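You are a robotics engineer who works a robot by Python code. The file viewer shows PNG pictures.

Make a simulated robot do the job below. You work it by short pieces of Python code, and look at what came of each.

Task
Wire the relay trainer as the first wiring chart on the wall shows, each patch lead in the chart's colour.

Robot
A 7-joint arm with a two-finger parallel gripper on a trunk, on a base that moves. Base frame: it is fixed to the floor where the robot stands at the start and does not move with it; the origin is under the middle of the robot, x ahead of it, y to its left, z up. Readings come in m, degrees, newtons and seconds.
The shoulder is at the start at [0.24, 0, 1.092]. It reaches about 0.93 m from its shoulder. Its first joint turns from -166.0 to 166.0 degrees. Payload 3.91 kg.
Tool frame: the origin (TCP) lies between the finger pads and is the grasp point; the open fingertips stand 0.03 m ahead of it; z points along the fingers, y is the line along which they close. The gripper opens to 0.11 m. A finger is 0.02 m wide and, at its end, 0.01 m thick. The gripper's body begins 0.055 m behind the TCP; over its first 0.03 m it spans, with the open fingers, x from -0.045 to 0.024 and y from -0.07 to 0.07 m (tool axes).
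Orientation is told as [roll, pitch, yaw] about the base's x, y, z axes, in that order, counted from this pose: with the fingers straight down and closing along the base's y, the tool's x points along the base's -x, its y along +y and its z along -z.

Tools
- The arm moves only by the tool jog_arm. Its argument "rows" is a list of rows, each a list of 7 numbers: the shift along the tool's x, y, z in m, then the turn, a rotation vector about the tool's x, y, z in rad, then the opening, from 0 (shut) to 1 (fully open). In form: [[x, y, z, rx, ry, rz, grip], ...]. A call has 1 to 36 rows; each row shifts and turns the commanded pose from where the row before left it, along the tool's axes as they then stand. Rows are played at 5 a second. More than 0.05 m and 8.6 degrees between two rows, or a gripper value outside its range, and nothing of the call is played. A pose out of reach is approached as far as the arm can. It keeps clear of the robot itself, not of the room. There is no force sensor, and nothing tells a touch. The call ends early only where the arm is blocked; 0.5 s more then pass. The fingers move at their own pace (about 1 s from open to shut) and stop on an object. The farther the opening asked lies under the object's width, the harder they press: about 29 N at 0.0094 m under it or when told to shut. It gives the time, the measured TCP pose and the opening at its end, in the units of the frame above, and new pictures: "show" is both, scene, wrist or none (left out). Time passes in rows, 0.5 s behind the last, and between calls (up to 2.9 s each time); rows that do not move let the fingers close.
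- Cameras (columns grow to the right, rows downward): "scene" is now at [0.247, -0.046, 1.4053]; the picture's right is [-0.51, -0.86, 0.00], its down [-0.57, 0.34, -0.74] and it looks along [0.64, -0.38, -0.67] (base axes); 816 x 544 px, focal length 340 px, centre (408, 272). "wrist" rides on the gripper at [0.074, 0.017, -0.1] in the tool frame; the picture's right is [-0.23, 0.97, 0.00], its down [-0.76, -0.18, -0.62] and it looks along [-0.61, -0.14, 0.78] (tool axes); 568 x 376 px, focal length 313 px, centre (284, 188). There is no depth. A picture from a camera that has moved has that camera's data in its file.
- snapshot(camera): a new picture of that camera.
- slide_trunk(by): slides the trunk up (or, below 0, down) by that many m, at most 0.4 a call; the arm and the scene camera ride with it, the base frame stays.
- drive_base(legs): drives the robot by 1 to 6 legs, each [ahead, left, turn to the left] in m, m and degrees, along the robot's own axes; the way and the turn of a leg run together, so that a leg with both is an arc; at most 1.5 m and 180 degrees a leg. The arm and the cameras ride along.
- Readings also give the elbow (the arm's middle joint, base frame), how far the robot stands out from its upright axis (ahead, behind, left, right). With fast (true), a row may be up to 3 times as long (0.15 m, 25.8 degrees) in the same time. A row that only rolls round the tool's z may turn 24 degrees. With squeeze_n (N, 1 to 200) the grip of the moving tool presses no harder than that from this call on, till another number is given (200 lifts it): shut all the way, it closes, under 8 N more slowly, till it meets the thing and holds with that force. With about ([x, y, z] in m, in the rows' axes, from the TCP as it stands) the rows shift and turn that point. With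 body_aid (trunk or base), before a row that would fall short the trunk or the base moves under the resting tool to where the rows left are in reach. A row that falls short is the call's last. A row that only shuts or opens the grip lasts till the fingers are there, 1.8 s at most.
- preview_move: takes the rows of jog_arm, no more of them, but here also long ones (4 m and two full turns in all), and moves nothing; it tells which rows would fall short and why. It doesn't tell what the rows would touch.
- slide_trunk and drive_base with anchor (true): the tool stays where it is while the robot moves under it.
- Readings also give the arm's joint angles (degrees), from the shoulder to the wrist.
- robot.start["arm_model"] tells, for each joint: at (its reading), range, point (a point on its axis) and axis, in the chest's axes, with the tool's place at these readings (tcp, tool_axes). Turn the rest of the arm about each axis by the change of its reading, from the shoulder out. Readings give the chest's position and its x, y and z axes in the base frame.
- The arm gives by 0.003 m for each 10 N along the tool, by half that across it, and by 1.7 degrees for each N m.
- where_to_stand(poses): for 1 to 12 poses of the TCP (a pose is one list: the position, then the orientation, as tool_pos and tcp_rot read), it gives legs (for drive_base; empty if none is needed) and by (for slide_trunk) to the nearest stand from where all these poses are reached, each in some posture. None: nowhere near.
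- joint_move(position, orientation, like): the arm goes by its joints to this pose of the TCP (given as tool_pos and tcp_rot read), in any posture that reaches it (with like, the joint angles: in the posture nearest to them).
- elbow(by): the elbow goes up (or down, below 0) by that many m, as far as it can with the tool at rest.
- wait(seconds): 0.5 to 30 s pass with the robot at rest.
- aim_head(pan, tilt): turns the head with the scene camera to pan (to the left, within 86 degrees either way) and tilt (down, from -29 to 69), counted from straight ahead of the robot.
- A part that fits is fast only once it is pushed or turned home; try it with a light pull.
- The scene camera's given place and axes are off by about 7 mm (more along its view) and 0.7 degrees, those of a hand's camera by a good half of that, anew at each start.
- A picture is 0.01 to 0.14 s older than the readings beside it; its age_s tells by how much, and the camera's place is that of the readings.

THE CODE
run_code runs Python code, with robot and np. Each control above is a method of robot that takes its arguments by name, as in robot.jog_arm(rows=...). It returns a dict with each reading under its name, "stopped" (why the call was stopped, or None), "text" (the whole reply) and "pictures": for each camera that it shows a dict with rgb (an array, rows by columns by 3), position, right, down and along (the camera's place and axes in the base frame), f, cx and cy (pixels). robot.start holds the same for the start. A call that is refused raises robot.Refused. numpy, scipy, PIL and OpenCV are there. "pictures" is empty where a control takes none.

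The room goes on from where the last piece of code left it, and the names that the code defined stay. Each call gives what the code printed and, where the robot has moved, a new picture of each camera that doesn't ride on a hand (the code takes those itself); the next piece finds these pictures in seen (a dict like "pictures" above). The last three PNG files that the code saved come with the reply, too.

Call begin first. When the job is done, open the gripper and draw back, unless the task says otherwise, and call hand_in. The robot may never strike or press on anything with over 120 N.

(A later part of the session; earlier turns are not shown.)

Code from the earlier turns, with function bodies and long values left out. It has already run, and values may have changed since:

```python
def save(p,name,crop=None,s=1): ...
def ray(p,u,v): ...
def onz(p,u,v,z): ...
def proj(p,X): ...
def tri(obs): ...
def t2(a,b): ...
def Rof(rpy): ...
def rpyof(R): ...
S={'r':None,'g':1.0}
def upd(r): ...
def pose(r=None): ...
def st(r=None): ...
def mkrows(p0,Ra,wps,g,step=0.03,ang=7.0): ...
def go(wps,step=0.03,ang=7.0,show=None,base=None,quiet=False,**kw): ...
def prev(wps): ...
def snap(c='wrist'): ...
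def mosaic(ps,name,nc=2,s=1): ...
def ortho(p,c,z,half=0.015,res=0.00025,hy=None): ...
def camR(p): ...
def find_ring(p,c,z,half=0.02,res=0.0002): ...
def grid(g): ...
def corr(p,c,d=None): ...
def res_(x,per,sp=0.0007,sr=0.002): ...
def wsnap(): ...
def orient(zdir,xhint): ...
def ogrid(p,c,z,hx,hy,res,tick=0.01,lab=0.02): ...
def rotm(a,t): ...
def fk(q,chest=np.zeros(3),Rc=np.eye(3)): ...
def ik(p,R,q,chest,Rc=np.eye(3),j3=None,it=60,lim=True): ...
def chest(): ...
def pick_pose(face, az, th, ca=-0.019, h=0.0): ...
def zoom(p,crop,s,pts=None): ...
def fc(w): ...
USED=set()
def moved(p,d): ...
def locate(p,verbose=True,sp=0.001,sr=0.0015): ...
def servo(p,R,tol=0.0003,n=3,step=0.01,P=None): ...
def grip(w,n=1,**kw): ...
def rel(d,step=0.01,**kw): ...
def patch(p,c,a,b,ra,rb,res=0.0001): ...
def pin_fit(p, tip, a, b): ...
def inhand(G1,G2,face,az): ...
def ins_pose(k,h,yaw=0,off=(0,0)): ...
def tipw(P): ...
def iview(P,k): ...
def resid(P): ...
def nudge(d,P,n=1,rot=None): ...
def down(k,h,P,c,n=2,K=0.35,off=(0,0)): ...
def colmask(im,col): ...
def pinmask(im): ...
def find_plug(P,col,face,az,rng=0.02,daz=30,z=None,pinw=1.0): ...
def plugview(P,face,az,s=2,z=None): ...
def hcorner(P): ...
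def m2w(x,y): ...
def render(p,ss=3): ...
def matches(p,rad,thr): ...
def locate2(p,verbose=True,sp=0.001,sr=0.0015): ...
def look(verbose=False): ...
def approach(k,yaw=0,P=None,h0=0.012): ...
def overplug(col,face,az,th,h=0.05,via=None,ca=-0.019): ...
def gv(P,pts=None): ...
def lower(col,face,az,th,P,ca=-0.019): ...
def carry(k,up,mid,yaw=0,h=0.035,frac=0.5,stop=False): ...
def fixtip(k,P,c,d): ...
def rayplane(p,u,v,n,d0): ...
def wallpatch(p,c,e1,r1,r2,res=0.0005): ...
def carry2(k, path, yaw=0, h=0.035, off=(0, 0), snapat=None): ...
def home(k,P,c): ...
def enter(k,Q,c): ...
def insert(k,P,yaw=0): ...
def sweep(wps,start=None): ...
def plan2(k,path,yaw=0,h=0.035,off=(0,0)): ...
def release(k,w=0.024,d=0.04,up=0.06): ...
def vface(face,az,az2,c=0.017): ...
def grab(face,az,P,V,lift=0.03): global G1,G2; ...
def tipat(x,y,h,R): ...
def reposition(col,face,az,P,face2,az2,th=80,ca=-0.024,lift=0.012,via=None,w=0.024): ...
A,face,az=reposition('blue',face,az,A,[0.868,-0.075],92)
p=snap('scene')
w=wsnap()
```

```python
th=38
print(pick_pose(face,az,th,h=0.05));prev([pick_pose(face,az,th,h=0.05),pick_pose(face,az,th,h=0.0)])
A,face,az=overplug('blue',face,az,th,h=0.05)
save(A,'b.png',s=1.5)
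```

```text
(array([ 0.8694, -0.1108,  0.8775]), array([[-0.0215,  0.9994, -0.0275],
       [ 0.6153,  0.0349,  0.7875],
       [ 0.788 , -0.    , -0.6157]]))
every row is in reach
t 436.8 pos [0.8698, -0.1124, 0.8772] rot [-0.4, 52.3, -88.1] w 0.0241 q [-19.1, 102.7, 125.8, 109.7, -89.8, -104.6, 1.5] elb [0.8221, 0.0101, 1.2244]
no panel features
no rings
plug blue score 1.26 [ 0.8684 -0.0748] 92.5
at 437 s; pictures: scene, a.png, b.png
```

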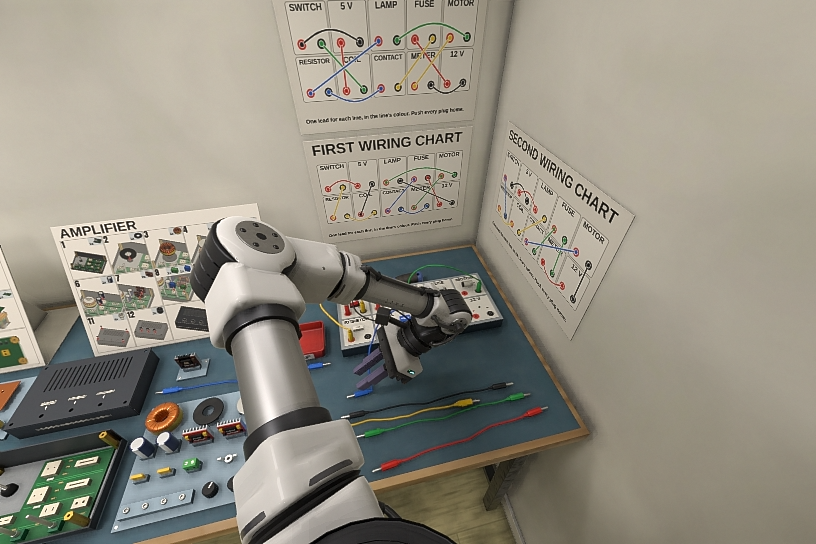

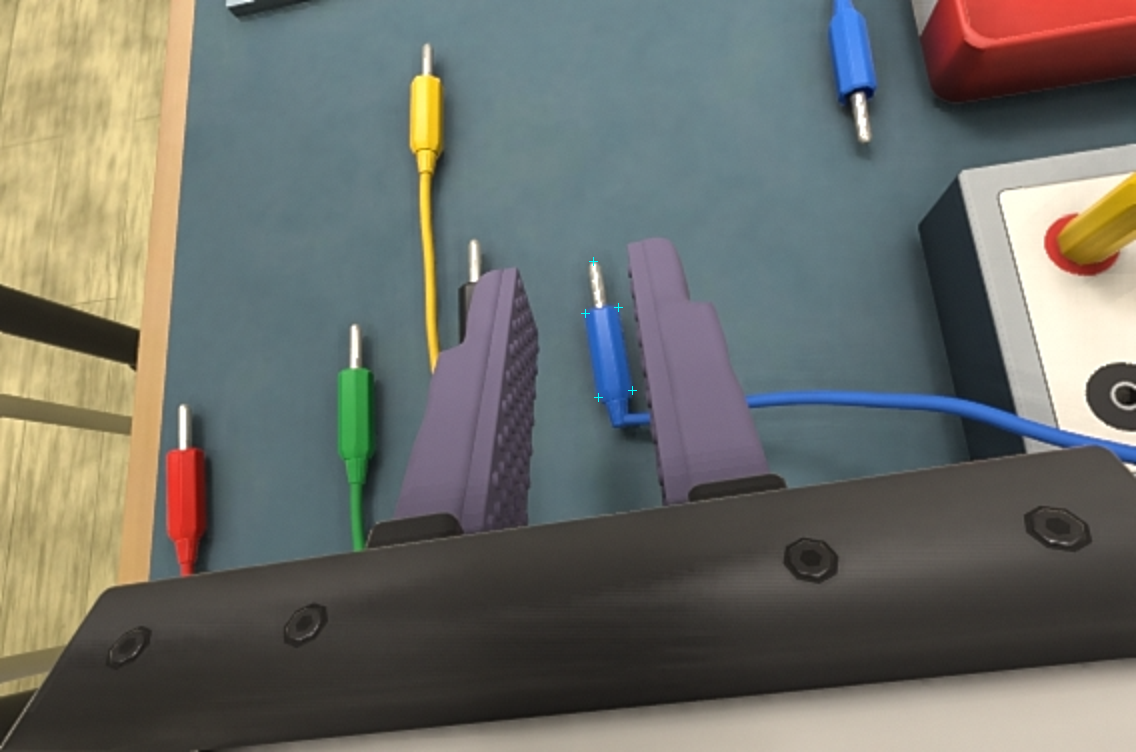

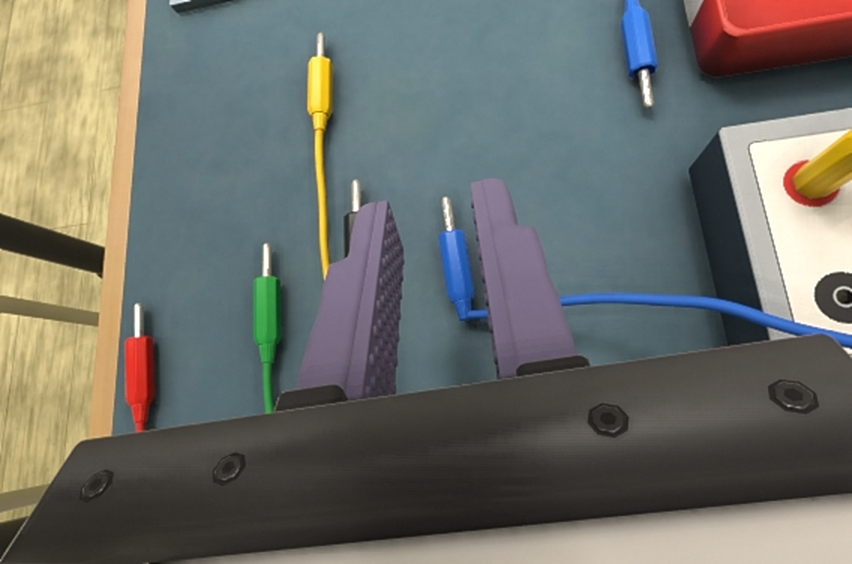

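```python
P,face,az,V=lower('blue',face,az,th,A)
grab(face,az,P,V)
st()
```

```text
t 438.4 pos [0.8693, -0.1099, 0.8434] rot [0.4, 52.0, -87.5] w 0.0241 q [-18.1, 98.7, 128.1, 107.2, -86.6, -103.2, 0.4] elb [0.8265, 0.0035, 1.1971]
plug blue score 1.26 [ 0.8677 -0.0756] 92.5
plug blue score 1.22 [ 0.8685 -0.0752] 92.0
corner height 1.03 0
pinch 0.011 2.49
no panel features
no rings
grip 0.0098 corner -0.5 -0.62 sd 0.7
in hand [0.0171 0.0006 0.0553] [ 0.6122 -0.      0.7907] {'da': np.float64(1.95), 'db': np.float64(-1.26), 'ang': np.float64(-0.9), 'width': np.float64(3.3)} px [281.7341  89.0287]
in hand [0.0171 0.0006 0.0553] [ 0.6122 -0.      0.7907] {'da': np.float64(1.95), 'db': np.float64(-1.24), 'ang': np.float64(-0.2), 'width': np.float64(3.6)} px [281.8178  89.0099]
t 444.7 pos [0.8713, -0.1101, 0.8534] rot [-0.2, 51.9, -87.5] w 0.0098 q [-18.8, 99.2, 127.0, 107.5, -87.4, -103.9, 0.9] elb [0.8263, 0.0076, 1.2034]
at 445 s; pictures: scene, a.png, b.png
```

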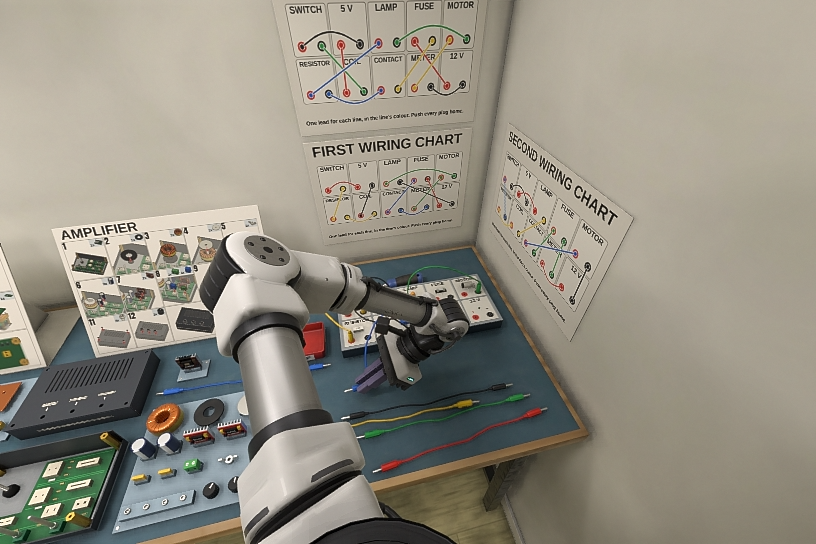

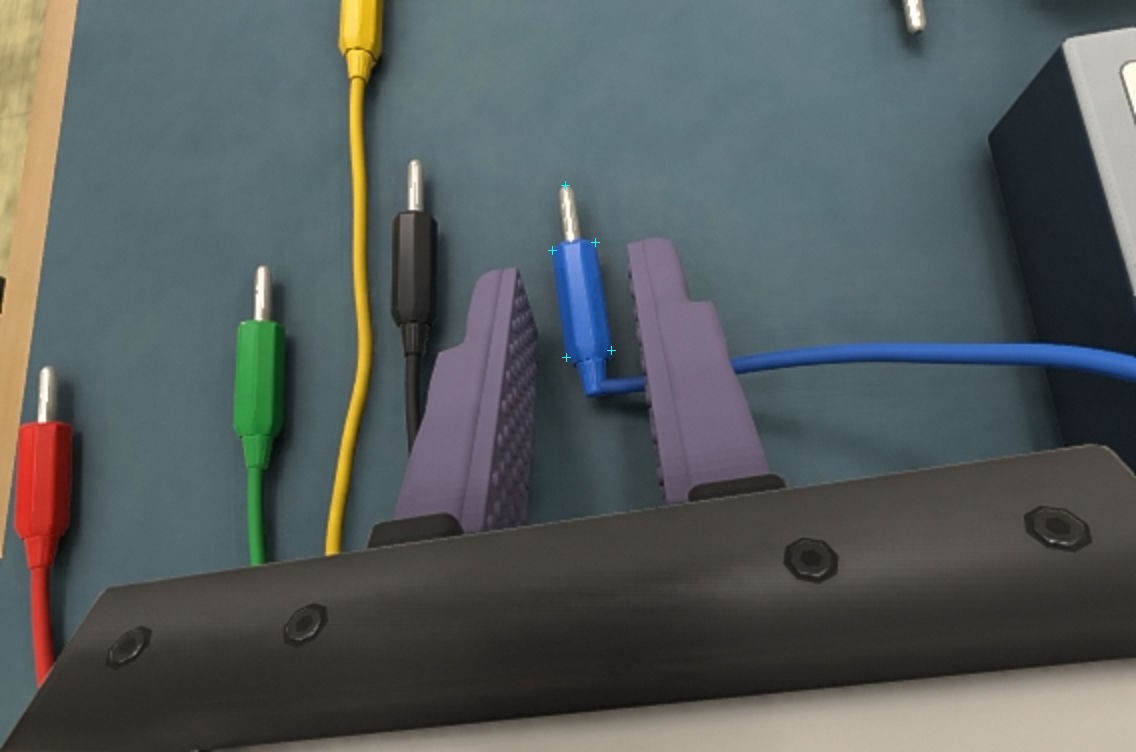

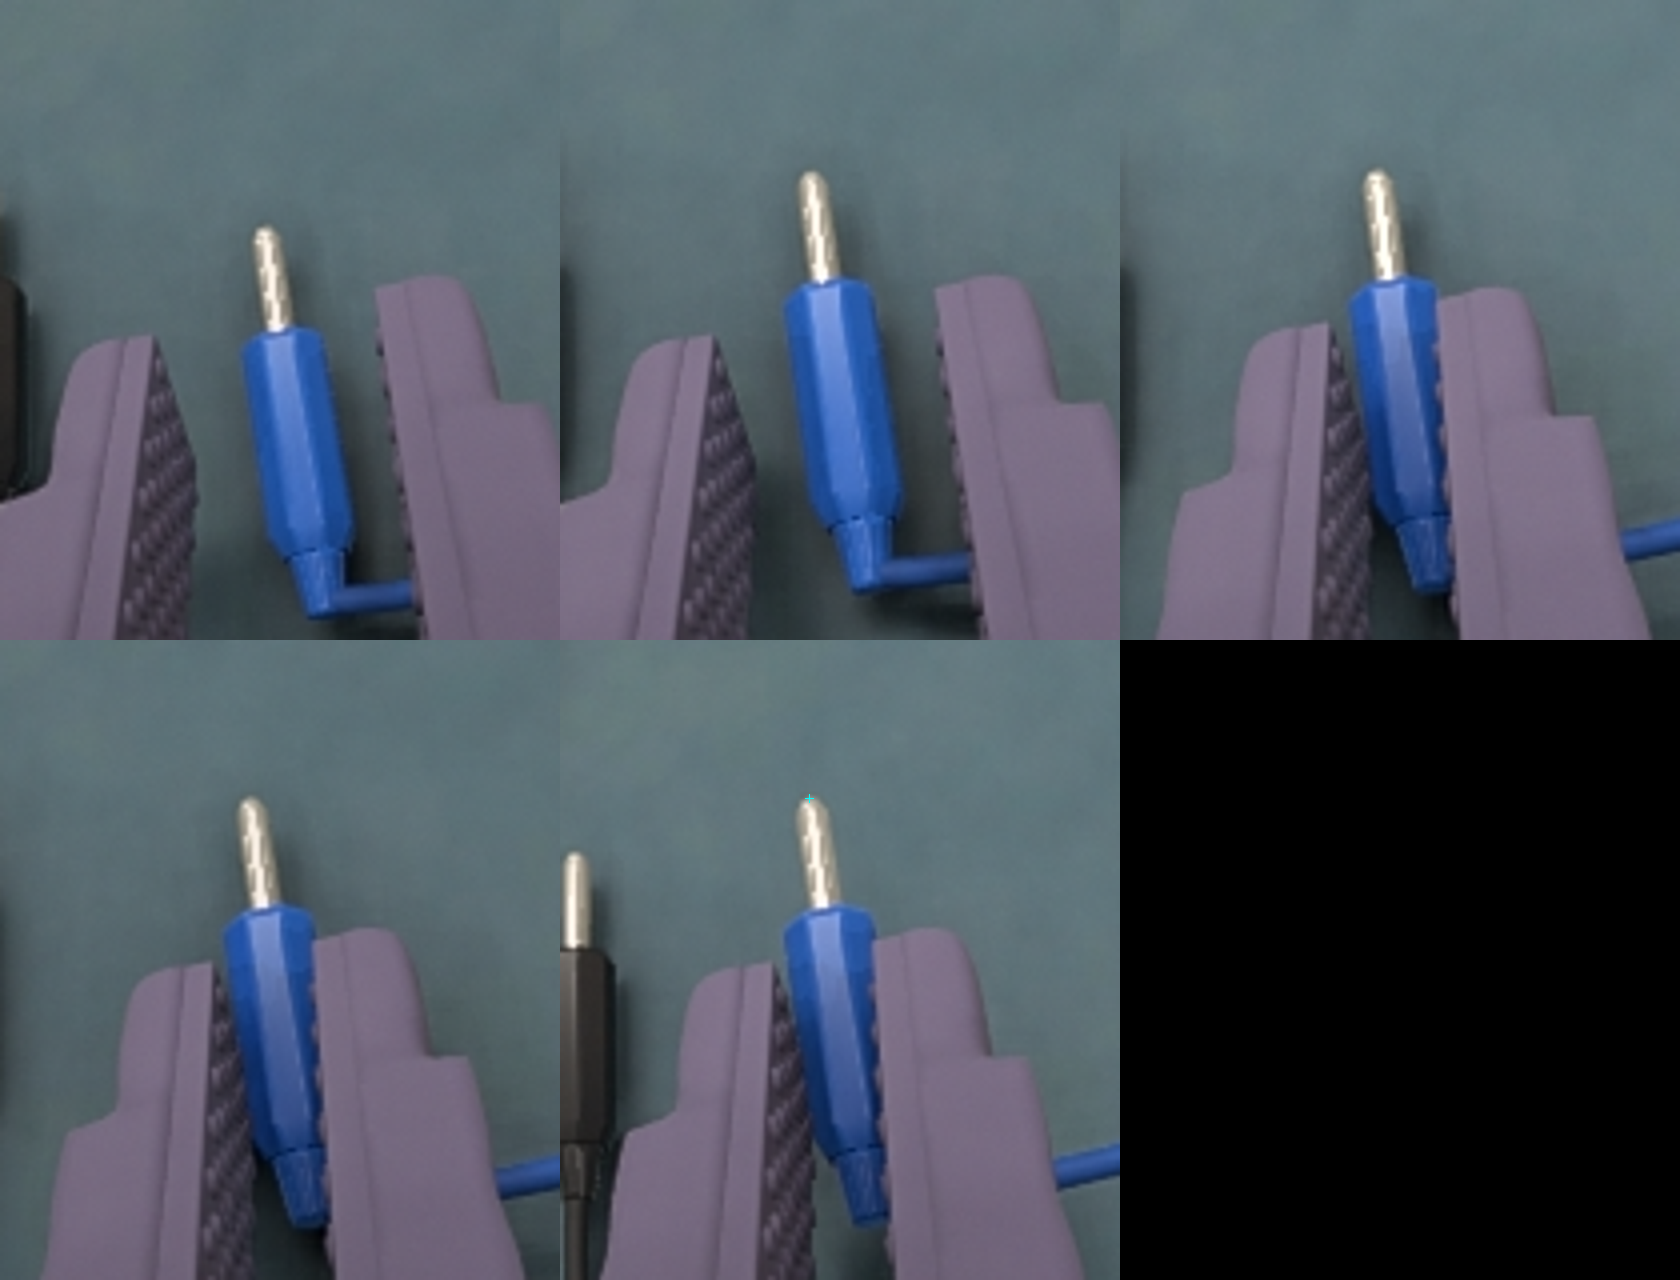

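```python
path=[([0.875,-0.16,0.89],0.1),([0.90,-0.27,0.93],0.55),([0.99,-0.33,0.94],0.95)]
plan2('B6',path,0)
B=carry2('B6',path,0)
```

```text
max x 1.047 min y -0.412 min z 0.85 max y by poster None
every row is in reach
every row is in reach
t 445.9 pos [0.8708, -0.1558, 0.9117] rot [8.8, 44.4, -74.0] w 0.0098 q [-18.8, 105.6, 118.4, 109.9, -95.7, -103.5, -7.8] elb [0.817, 0.0038, 1.2391]
t 447.9 pos [0.8852, -0.2646, 0.942] rot [18.3, 1.6, -37.7] w 0.0098 q [-21.9, 107.0, 105.4, 115.2, -89.6, -84.8, -53.6] elb [0.8122, 0.0158, 1.2581]
t 449.9 pos [0.9688, -0.3317, 0.9382] rot [3.9, -33.8, -5.8] w 0.0098 q [-19.6, 101.9, 106.3, 112.6, -59.7, -74.8, -96.7] elb [0.8239, 0.0099, 1.2239]
t 451.1 pos [1.0443, -0.3163, 0.9266] rot [-0.1, -37.7, 0.0] w 0.0098 q [-20.0, 99.5, 108.6, 102.1, -55.3, -67.8, -94.5] elb [0.8225, 0.0114, 1.212]
17 of 17 features; corr [ 0.53  0.68  0.61  0.17 -0.33  0.89] sd [0.1  0.16 0.15]
at 451 s; pictures: scene, b.png, a.png, c.png
```

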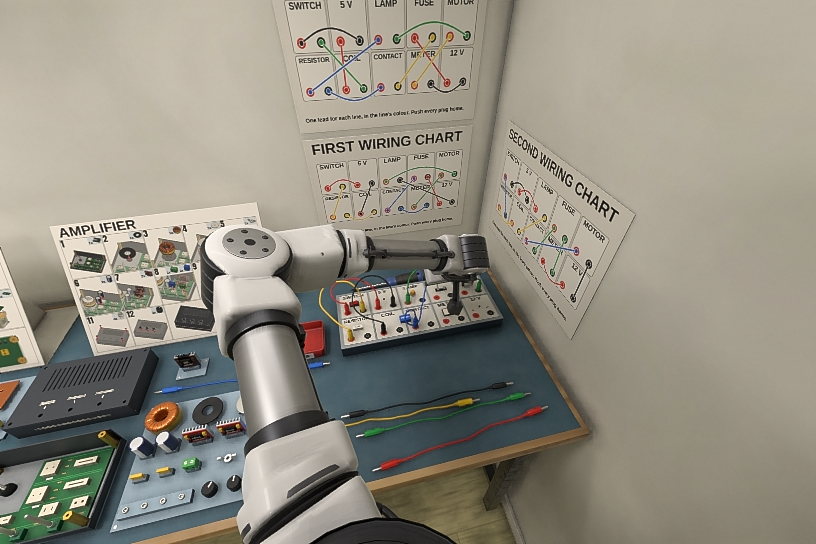

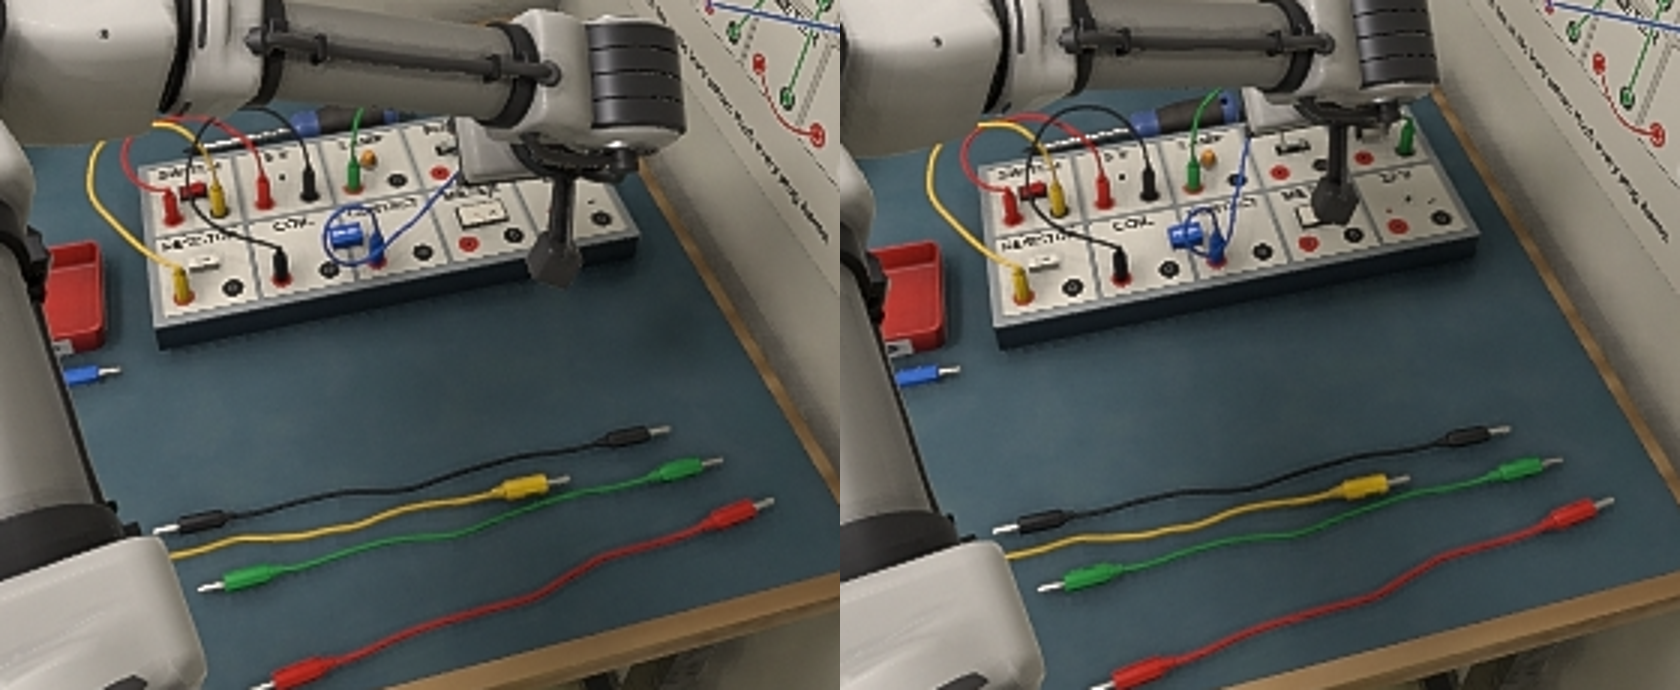

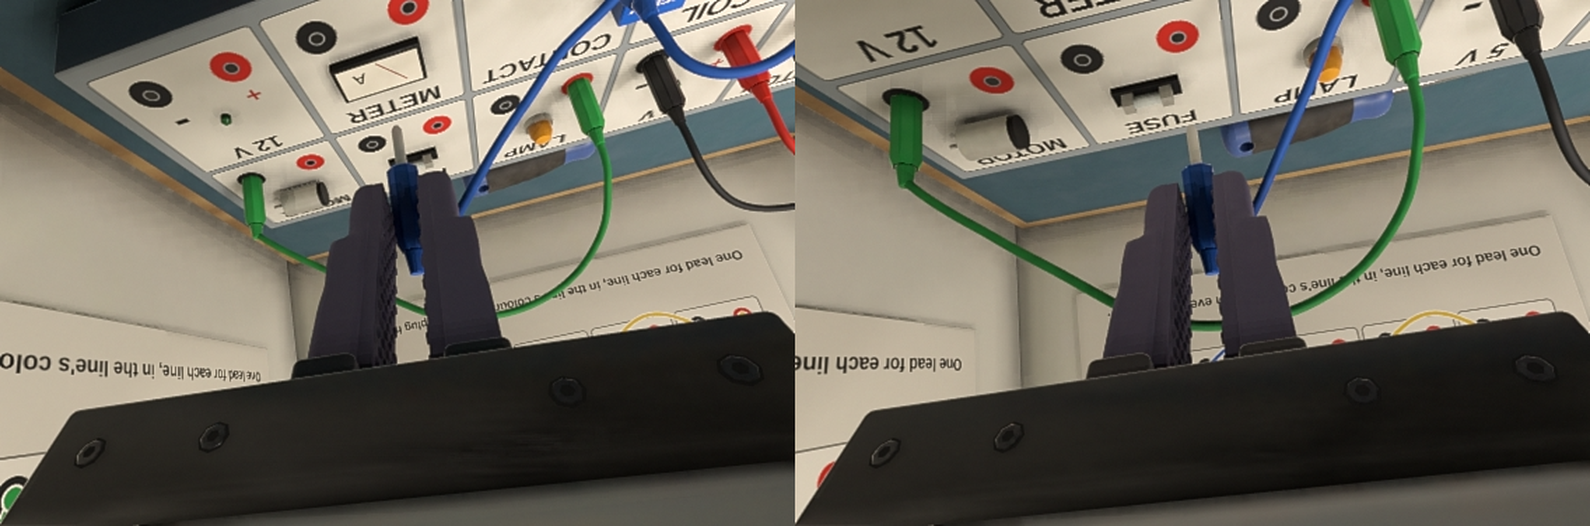

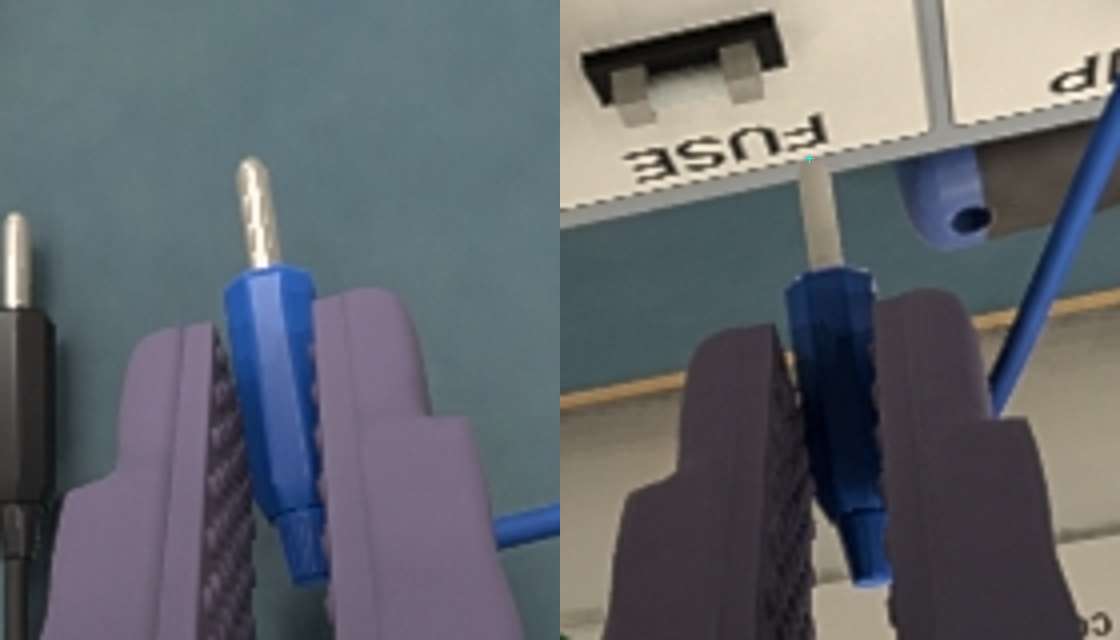

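```python
Q,c,ok=insert('B6',B,0)
print(ok);save(Q,'a.png',s=2)
```

```text
tip at [ 0.13  1.42 11.51] axis [-0.06 -0.03] 19
h 7.0: tip at [-0.23 -0.05  6.81] cmd [0. 0. 7.] axis [-0.03 -0.02] 16 rings, w 0.0098
h 3.0: tip at [-0.1   0.13  2.24] cmd [0. 0. 3.] axis [-0.04  0.01] 16 rings, w 0.0098
h -4.0: tip at [ 0.18 -0.07 -4.35] cmd [ 0.  0. -4.] axis [ 0.08 -0.05] 18 rings, w 0.0098
h -11.0: tip at [  0.22  -0.07 -10.31] cmd [  0.   0. -11.] axis [ 0.33 -0.1 ] 18 rings, w 0.0098
h -17.0: tip at [  0.25  -0.07 -12.53] cmd [  0.   0. -17.] axis [ 0.65 -0.11] 18 rings, w 0.0098
h -22.5: tip at [  0.26  -0.05 -16.97] cmd [  0.    0.  -22.5] axis [ 0.73 -0.12] 18 rings, w 0.0098
h -24.8: tip at [  0.27  -0.05 -17.79] cmd [  0.    0.  -24.8] axis [ 0.62 -0.09] 18 rings, w 0.0098
h -27.0: tip at [  0.34  -0.06 -17.8 ] cmd [  0.   0. -27.] axis [ 0.88 -0.14] 18 rings, w 0.0098
h -18.6: tip at [  0.25  -0.03 -17.8 ] cmd [  0.    0.  -18.6] axis [ 0.22 -0.  ] 18 rings, w 0.0098
home
True
at 459 s; pictures: scene, b.png, c.png, a.png
```

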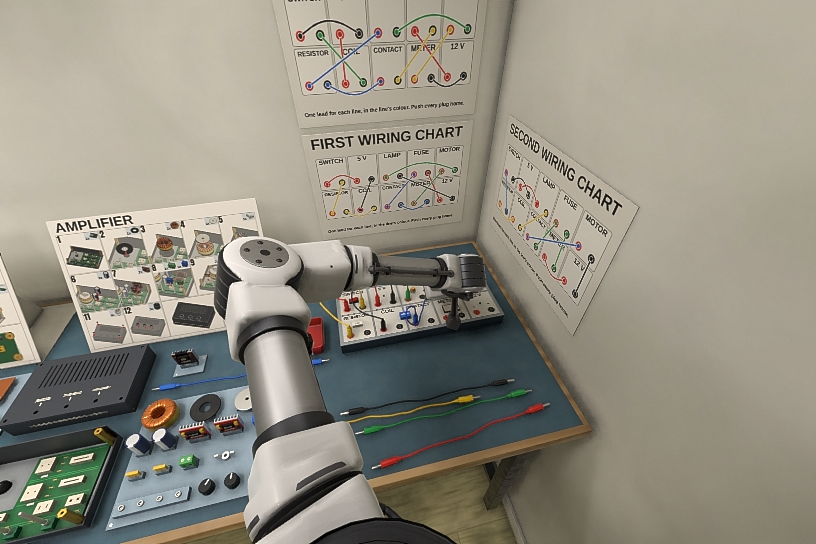

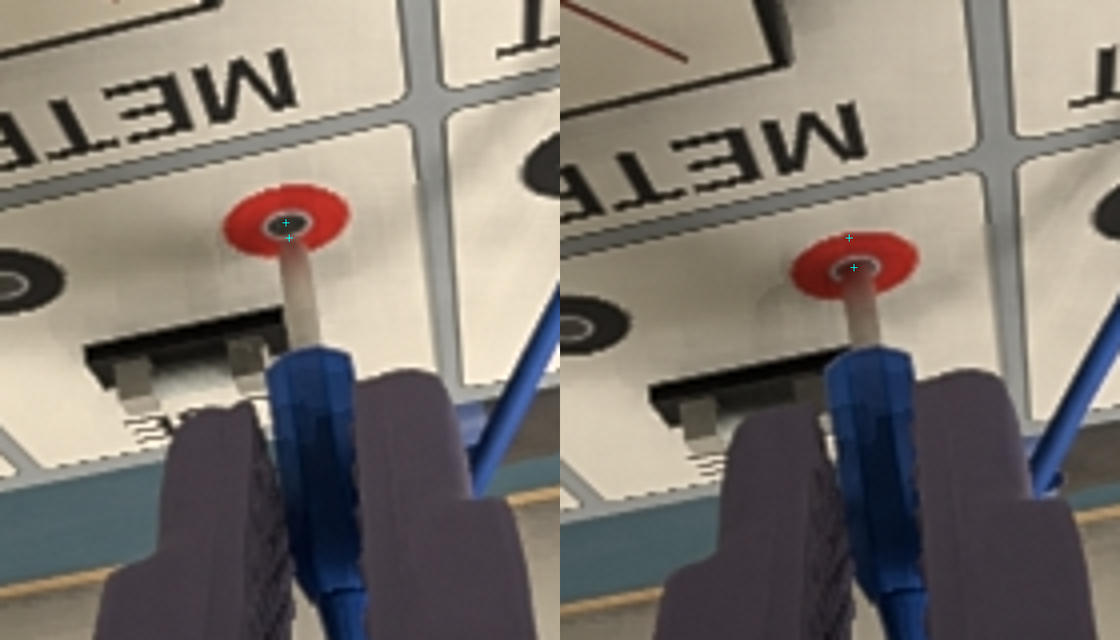

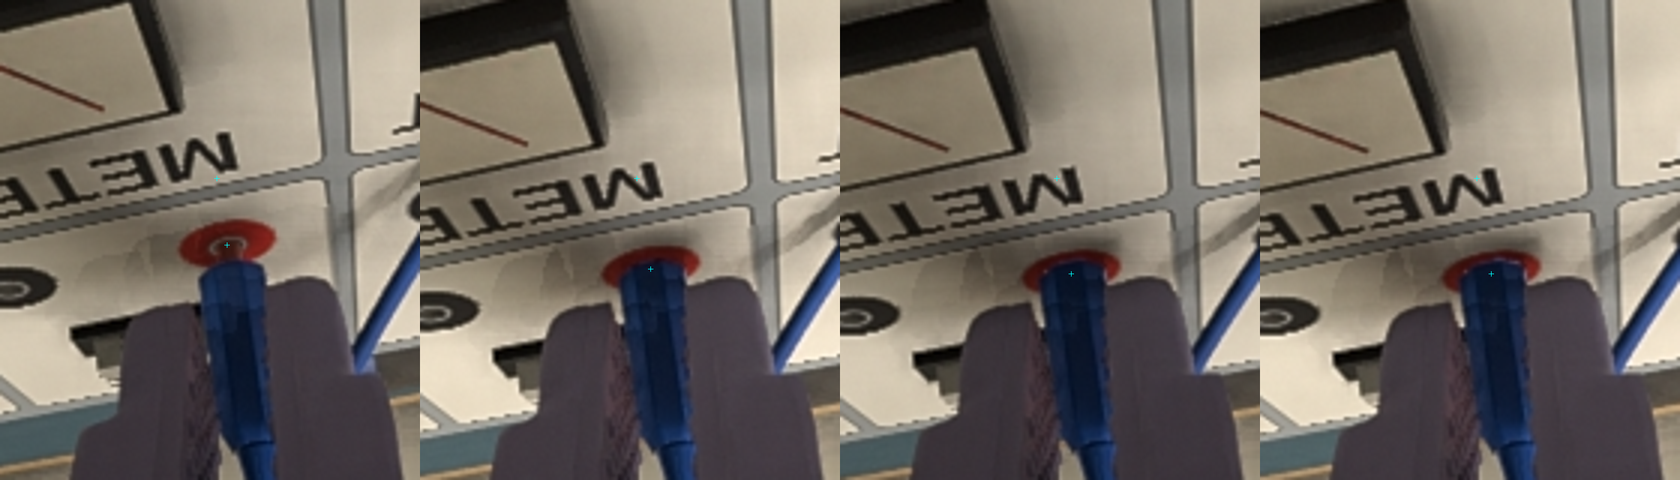

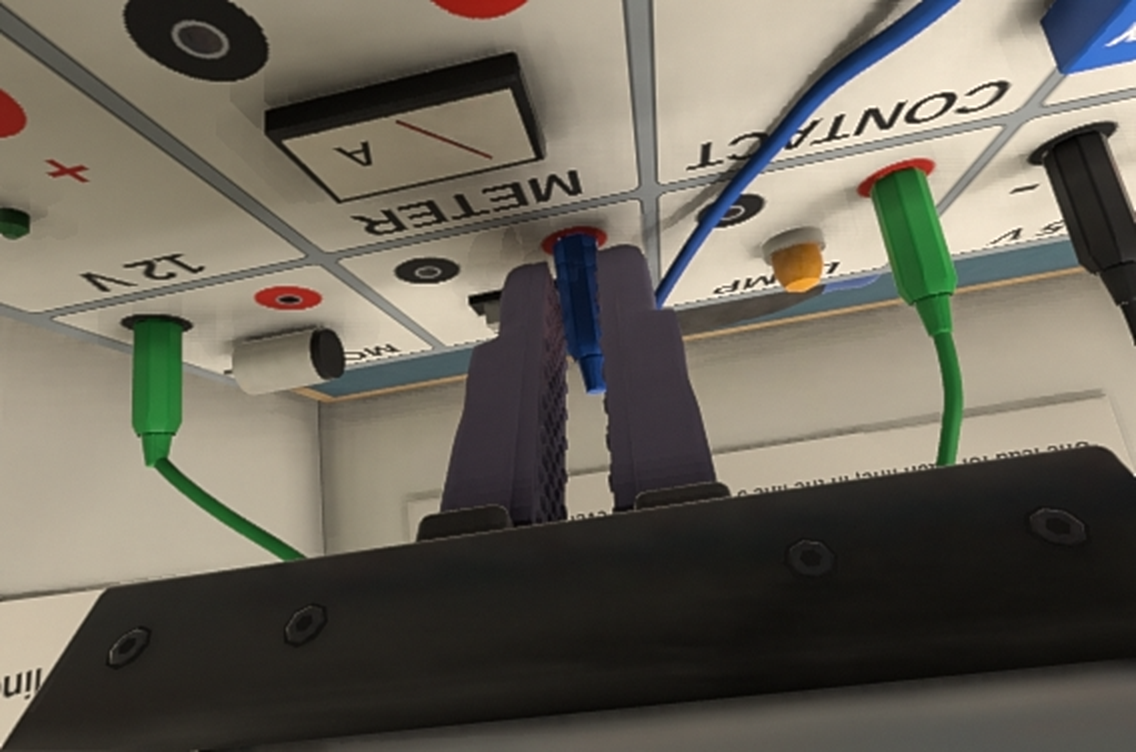

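```python
A_,B_=release('B6')
st();S1=snap('scene');save(zoom(S1,(290,240,570,470),5),'b.png')
```

```text
t 462.7 pos [1.0073, -0.3171, 0.9627] rot [0.0, -37.9, 0.0] w 0.0238 q [-22.1, 104.3, 105.6, 110.2, -58.5, -71.7, -98.1] elb [0.8139, 0.0227, 1.2365]
t 462.7 pos [1.0073, -0.3171, 0.9627] rot [0.0, -37.9, 0.0] w 0.0238 q [-22.1, 104.3, 105.6, 110.2, -58.5, -71.7, -98.1] elb [0.8139, 0.0227, 1.2365]
at 463 s; pictures: scene, a.png, b.png
```

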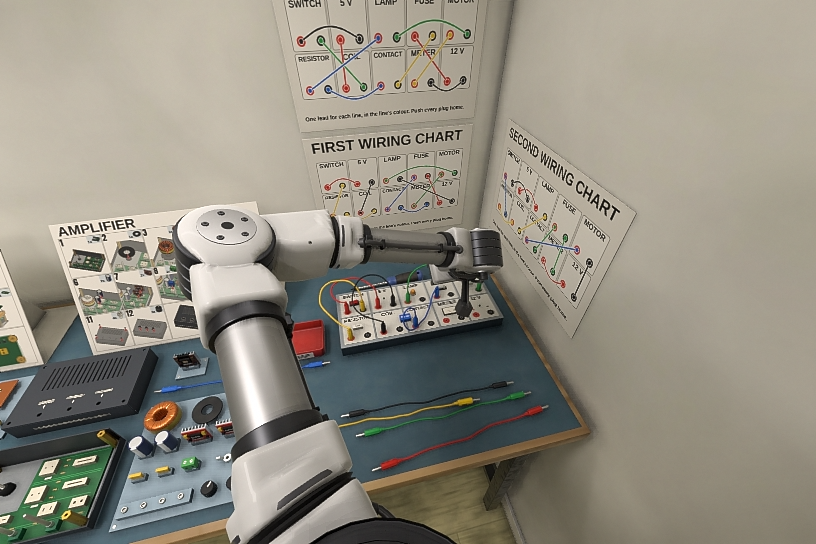

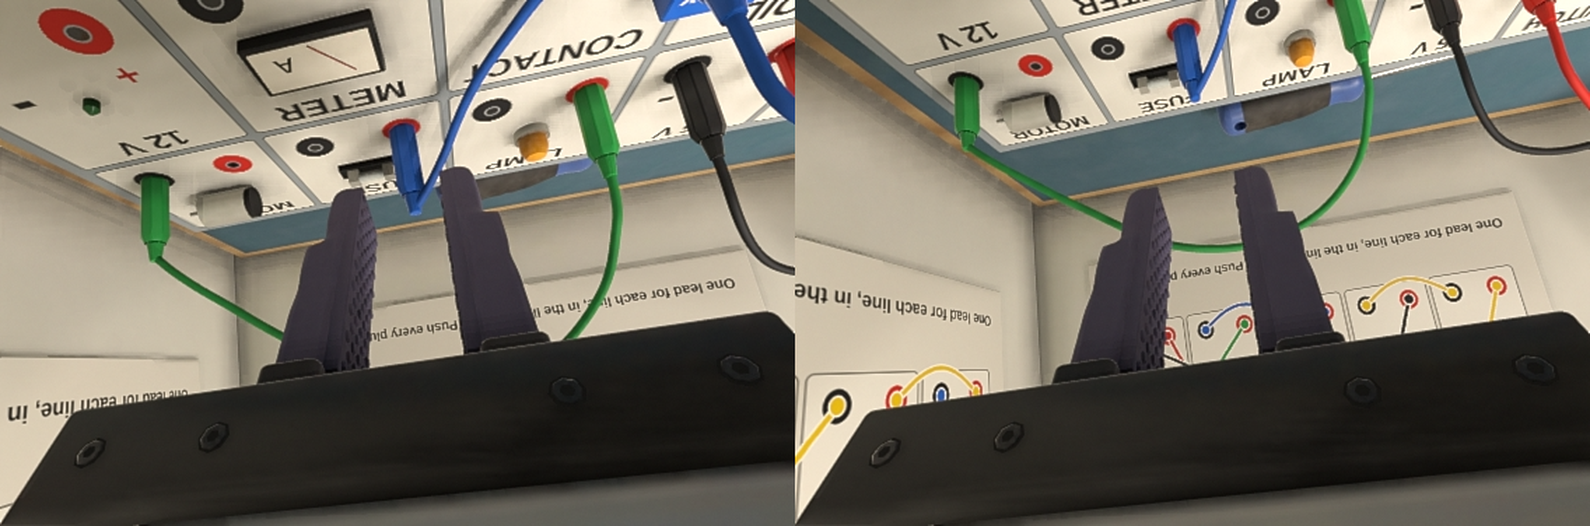

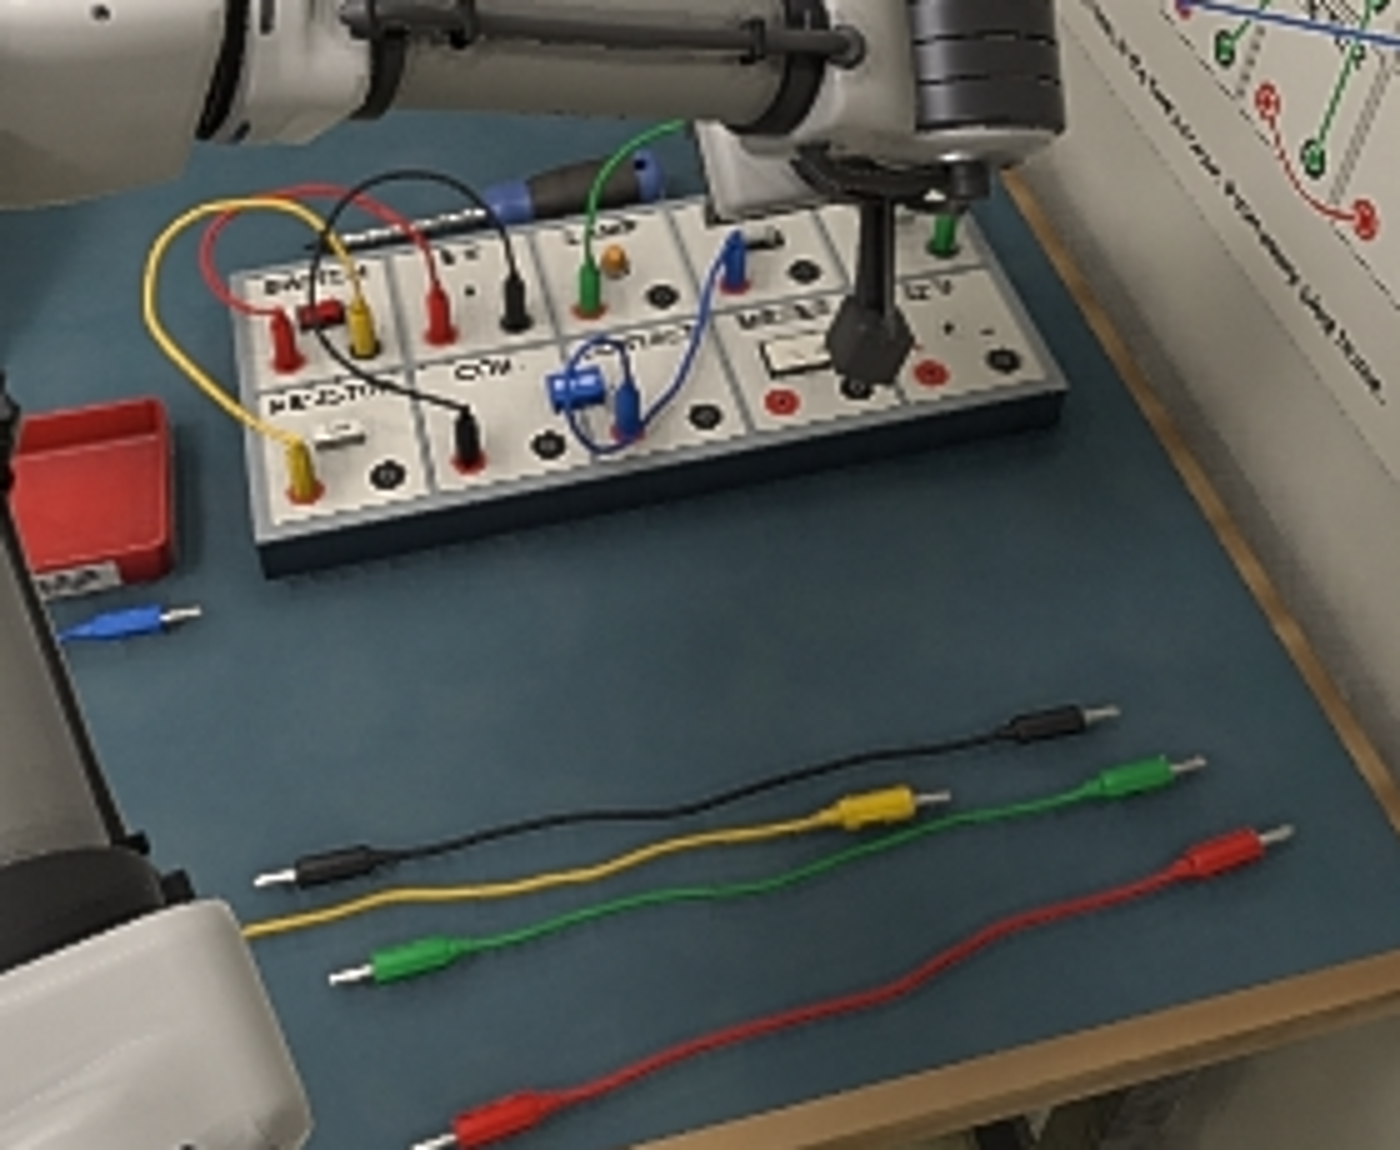

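```python
th=42;face=np.array([0.779,-0.416]);az=-90
via=[([0.90,-0.33,1.0],Rof([0,15,45])),([0.83,-0.37,0.95],Rof([0,35,75]))]
wps=via+[pick_pose(face,az,th,h=0.05),pick_pose(face,az,th,h=0.0)]
sweep(wps);prev(wps)
```

```text
max x 1.029 min y -0.401 min z 0.831 max y by poster None
every row is in reach
at 463 s; pictures: scene
```

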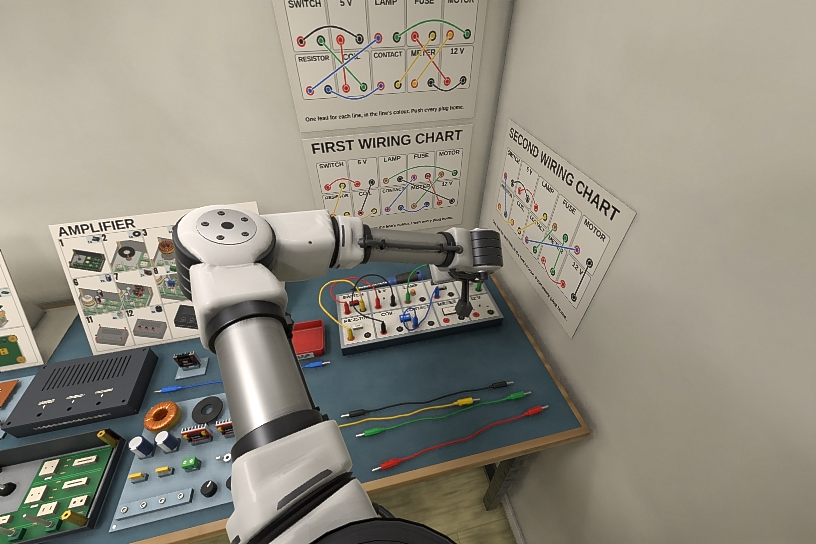

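```python
A,face,az=overplug('green',face,az,th,h=0.05,via=via)
```

```text
t 465.1 pos [0.8979, -0.3302, 1.0006] rot [0.1, 14.8, 45.1] w 0.0238 q [-26.4, 93.6, 87.2, 102.1, -107.0, -84.5, -120.6] elb [0.8145, 0.048, 1.1827]
t 467.3 pos [0.8301, -0.3702, 0.9491] rot [0.0, 34.9, 75.2] w 0.0238 q [-35.3, 83.2, 92.8, 119.1, -96.6, -58.6, -155.3] elb [0.7872, 0.098, 1.1156]
t 468.4 pos [0.7776, -0.3809, 0.8797] rot [0.2, 48.4, 90.1] w 0.0238 q [-47.8, 60.1, 103.5, 130.5, -64.8, -51.8, -172.1] elb [0.7076, 0.125, 0.9726]
t 468.9 pos [0.7781, -0.3808, 0.88] rot [0.2, 48.2, 90.1] w 0.0238 q [-47.5, 60.3, 103.3, 130.4, -65.1, -52.0, -172.2] elb [0.7103, 0.1264, 0.9728]
no panel features
no rings
plug green score 1.23 [ 0.7791 -0.414 ] -92.0
at 469 s; pictures: scene, a.png
```

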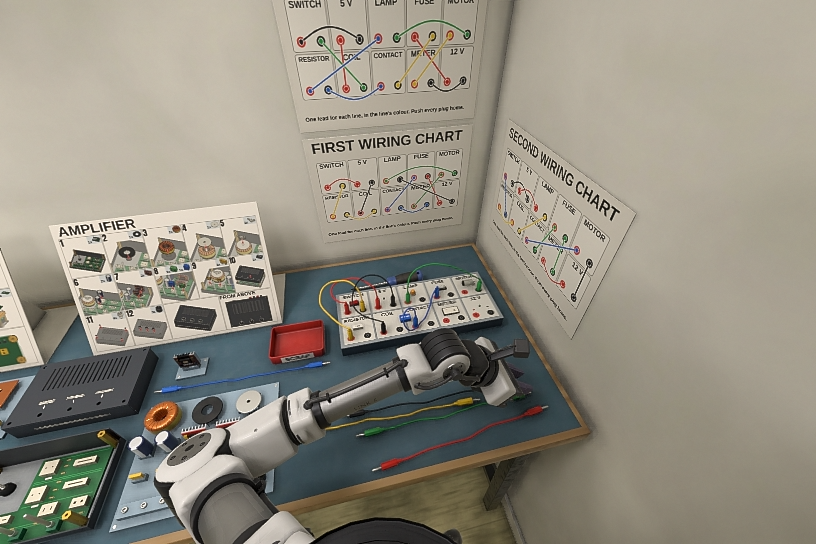

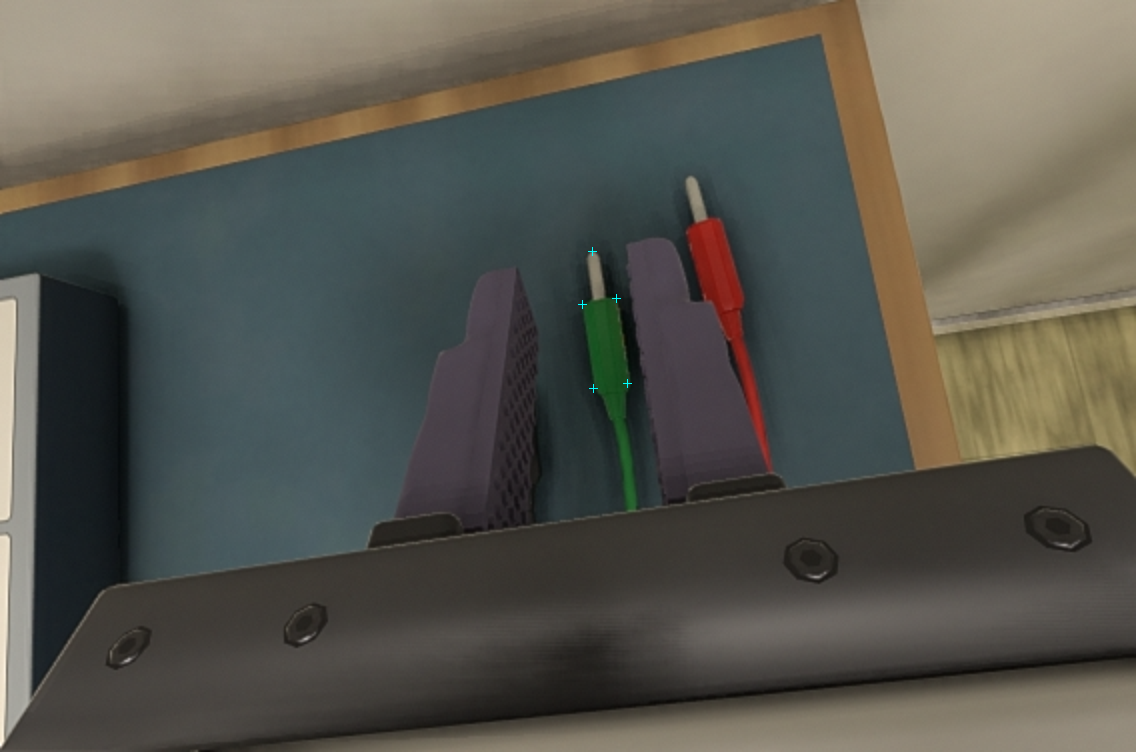

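```python
AM=robot.start['arm_model'];print(AM);print({k:v for k,v in S['r'].items() if k not in('pictures','text')})
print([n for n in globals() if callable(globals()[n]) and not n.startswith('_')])
```

```text
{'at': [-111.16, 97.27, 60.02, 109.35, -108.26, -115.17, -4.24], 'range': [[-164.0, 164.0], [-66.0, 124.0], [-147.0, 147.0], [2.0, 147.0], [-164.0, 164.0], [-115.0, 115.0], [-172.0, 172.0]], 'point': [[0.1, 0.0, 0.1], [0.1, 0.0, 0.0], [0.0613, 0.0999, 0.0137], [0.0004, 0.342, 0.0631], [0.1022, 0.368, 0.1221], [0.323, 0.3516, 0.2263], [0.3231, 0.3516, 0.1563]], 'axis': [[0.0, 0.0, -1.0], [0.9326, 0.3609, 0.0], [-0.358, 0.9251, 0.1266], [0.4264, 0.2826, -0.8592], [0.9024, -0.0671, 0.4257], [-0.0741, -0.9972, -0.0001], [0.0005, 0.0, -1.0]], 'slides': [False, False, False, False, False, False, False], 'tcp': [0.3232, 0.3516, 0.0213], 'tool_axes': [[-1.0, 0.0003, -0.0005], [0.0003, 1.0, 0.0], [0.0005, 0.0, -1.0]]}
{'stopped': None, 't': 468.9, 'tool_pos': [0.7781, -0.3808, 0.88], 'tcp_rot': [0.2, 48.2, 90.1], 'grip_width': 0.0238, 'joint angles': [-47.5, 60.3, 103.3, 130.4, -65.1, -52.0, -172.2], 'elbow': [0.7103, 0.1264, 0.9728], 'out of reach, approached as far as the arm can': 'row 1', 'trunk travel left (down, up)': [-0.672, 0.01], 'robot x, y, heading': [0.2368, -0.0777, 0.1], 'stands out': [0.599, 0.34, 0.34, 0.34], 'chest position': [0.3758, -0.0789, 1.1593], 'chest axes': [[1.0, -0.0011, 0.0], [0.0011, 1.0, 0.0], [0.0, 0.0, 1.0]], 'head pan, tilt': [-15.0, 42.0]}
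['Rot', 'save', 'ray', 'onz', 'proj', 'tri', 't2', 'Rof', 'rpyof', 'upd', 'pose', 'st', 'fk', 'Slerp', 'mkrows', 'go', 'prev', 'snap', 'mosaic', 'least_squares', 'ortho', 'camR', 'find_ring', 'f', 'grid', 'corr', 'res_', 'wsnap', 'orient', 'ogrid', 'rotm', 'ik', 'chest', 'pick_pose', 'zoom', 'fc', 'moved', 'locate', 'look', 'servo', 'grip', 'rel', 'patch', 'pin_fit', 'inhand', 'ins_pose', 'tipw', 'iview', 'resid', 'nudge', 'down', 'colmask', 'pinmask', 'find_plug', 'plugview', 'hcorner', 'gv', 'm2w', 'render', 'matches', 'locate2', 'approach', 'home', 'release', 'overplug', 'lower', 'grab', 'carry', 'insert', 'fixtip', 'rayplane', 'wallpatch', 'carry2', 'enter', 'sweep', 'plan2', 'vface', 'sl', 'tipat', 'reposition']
at 469 s; pictures: none, as the robot has not moved
```

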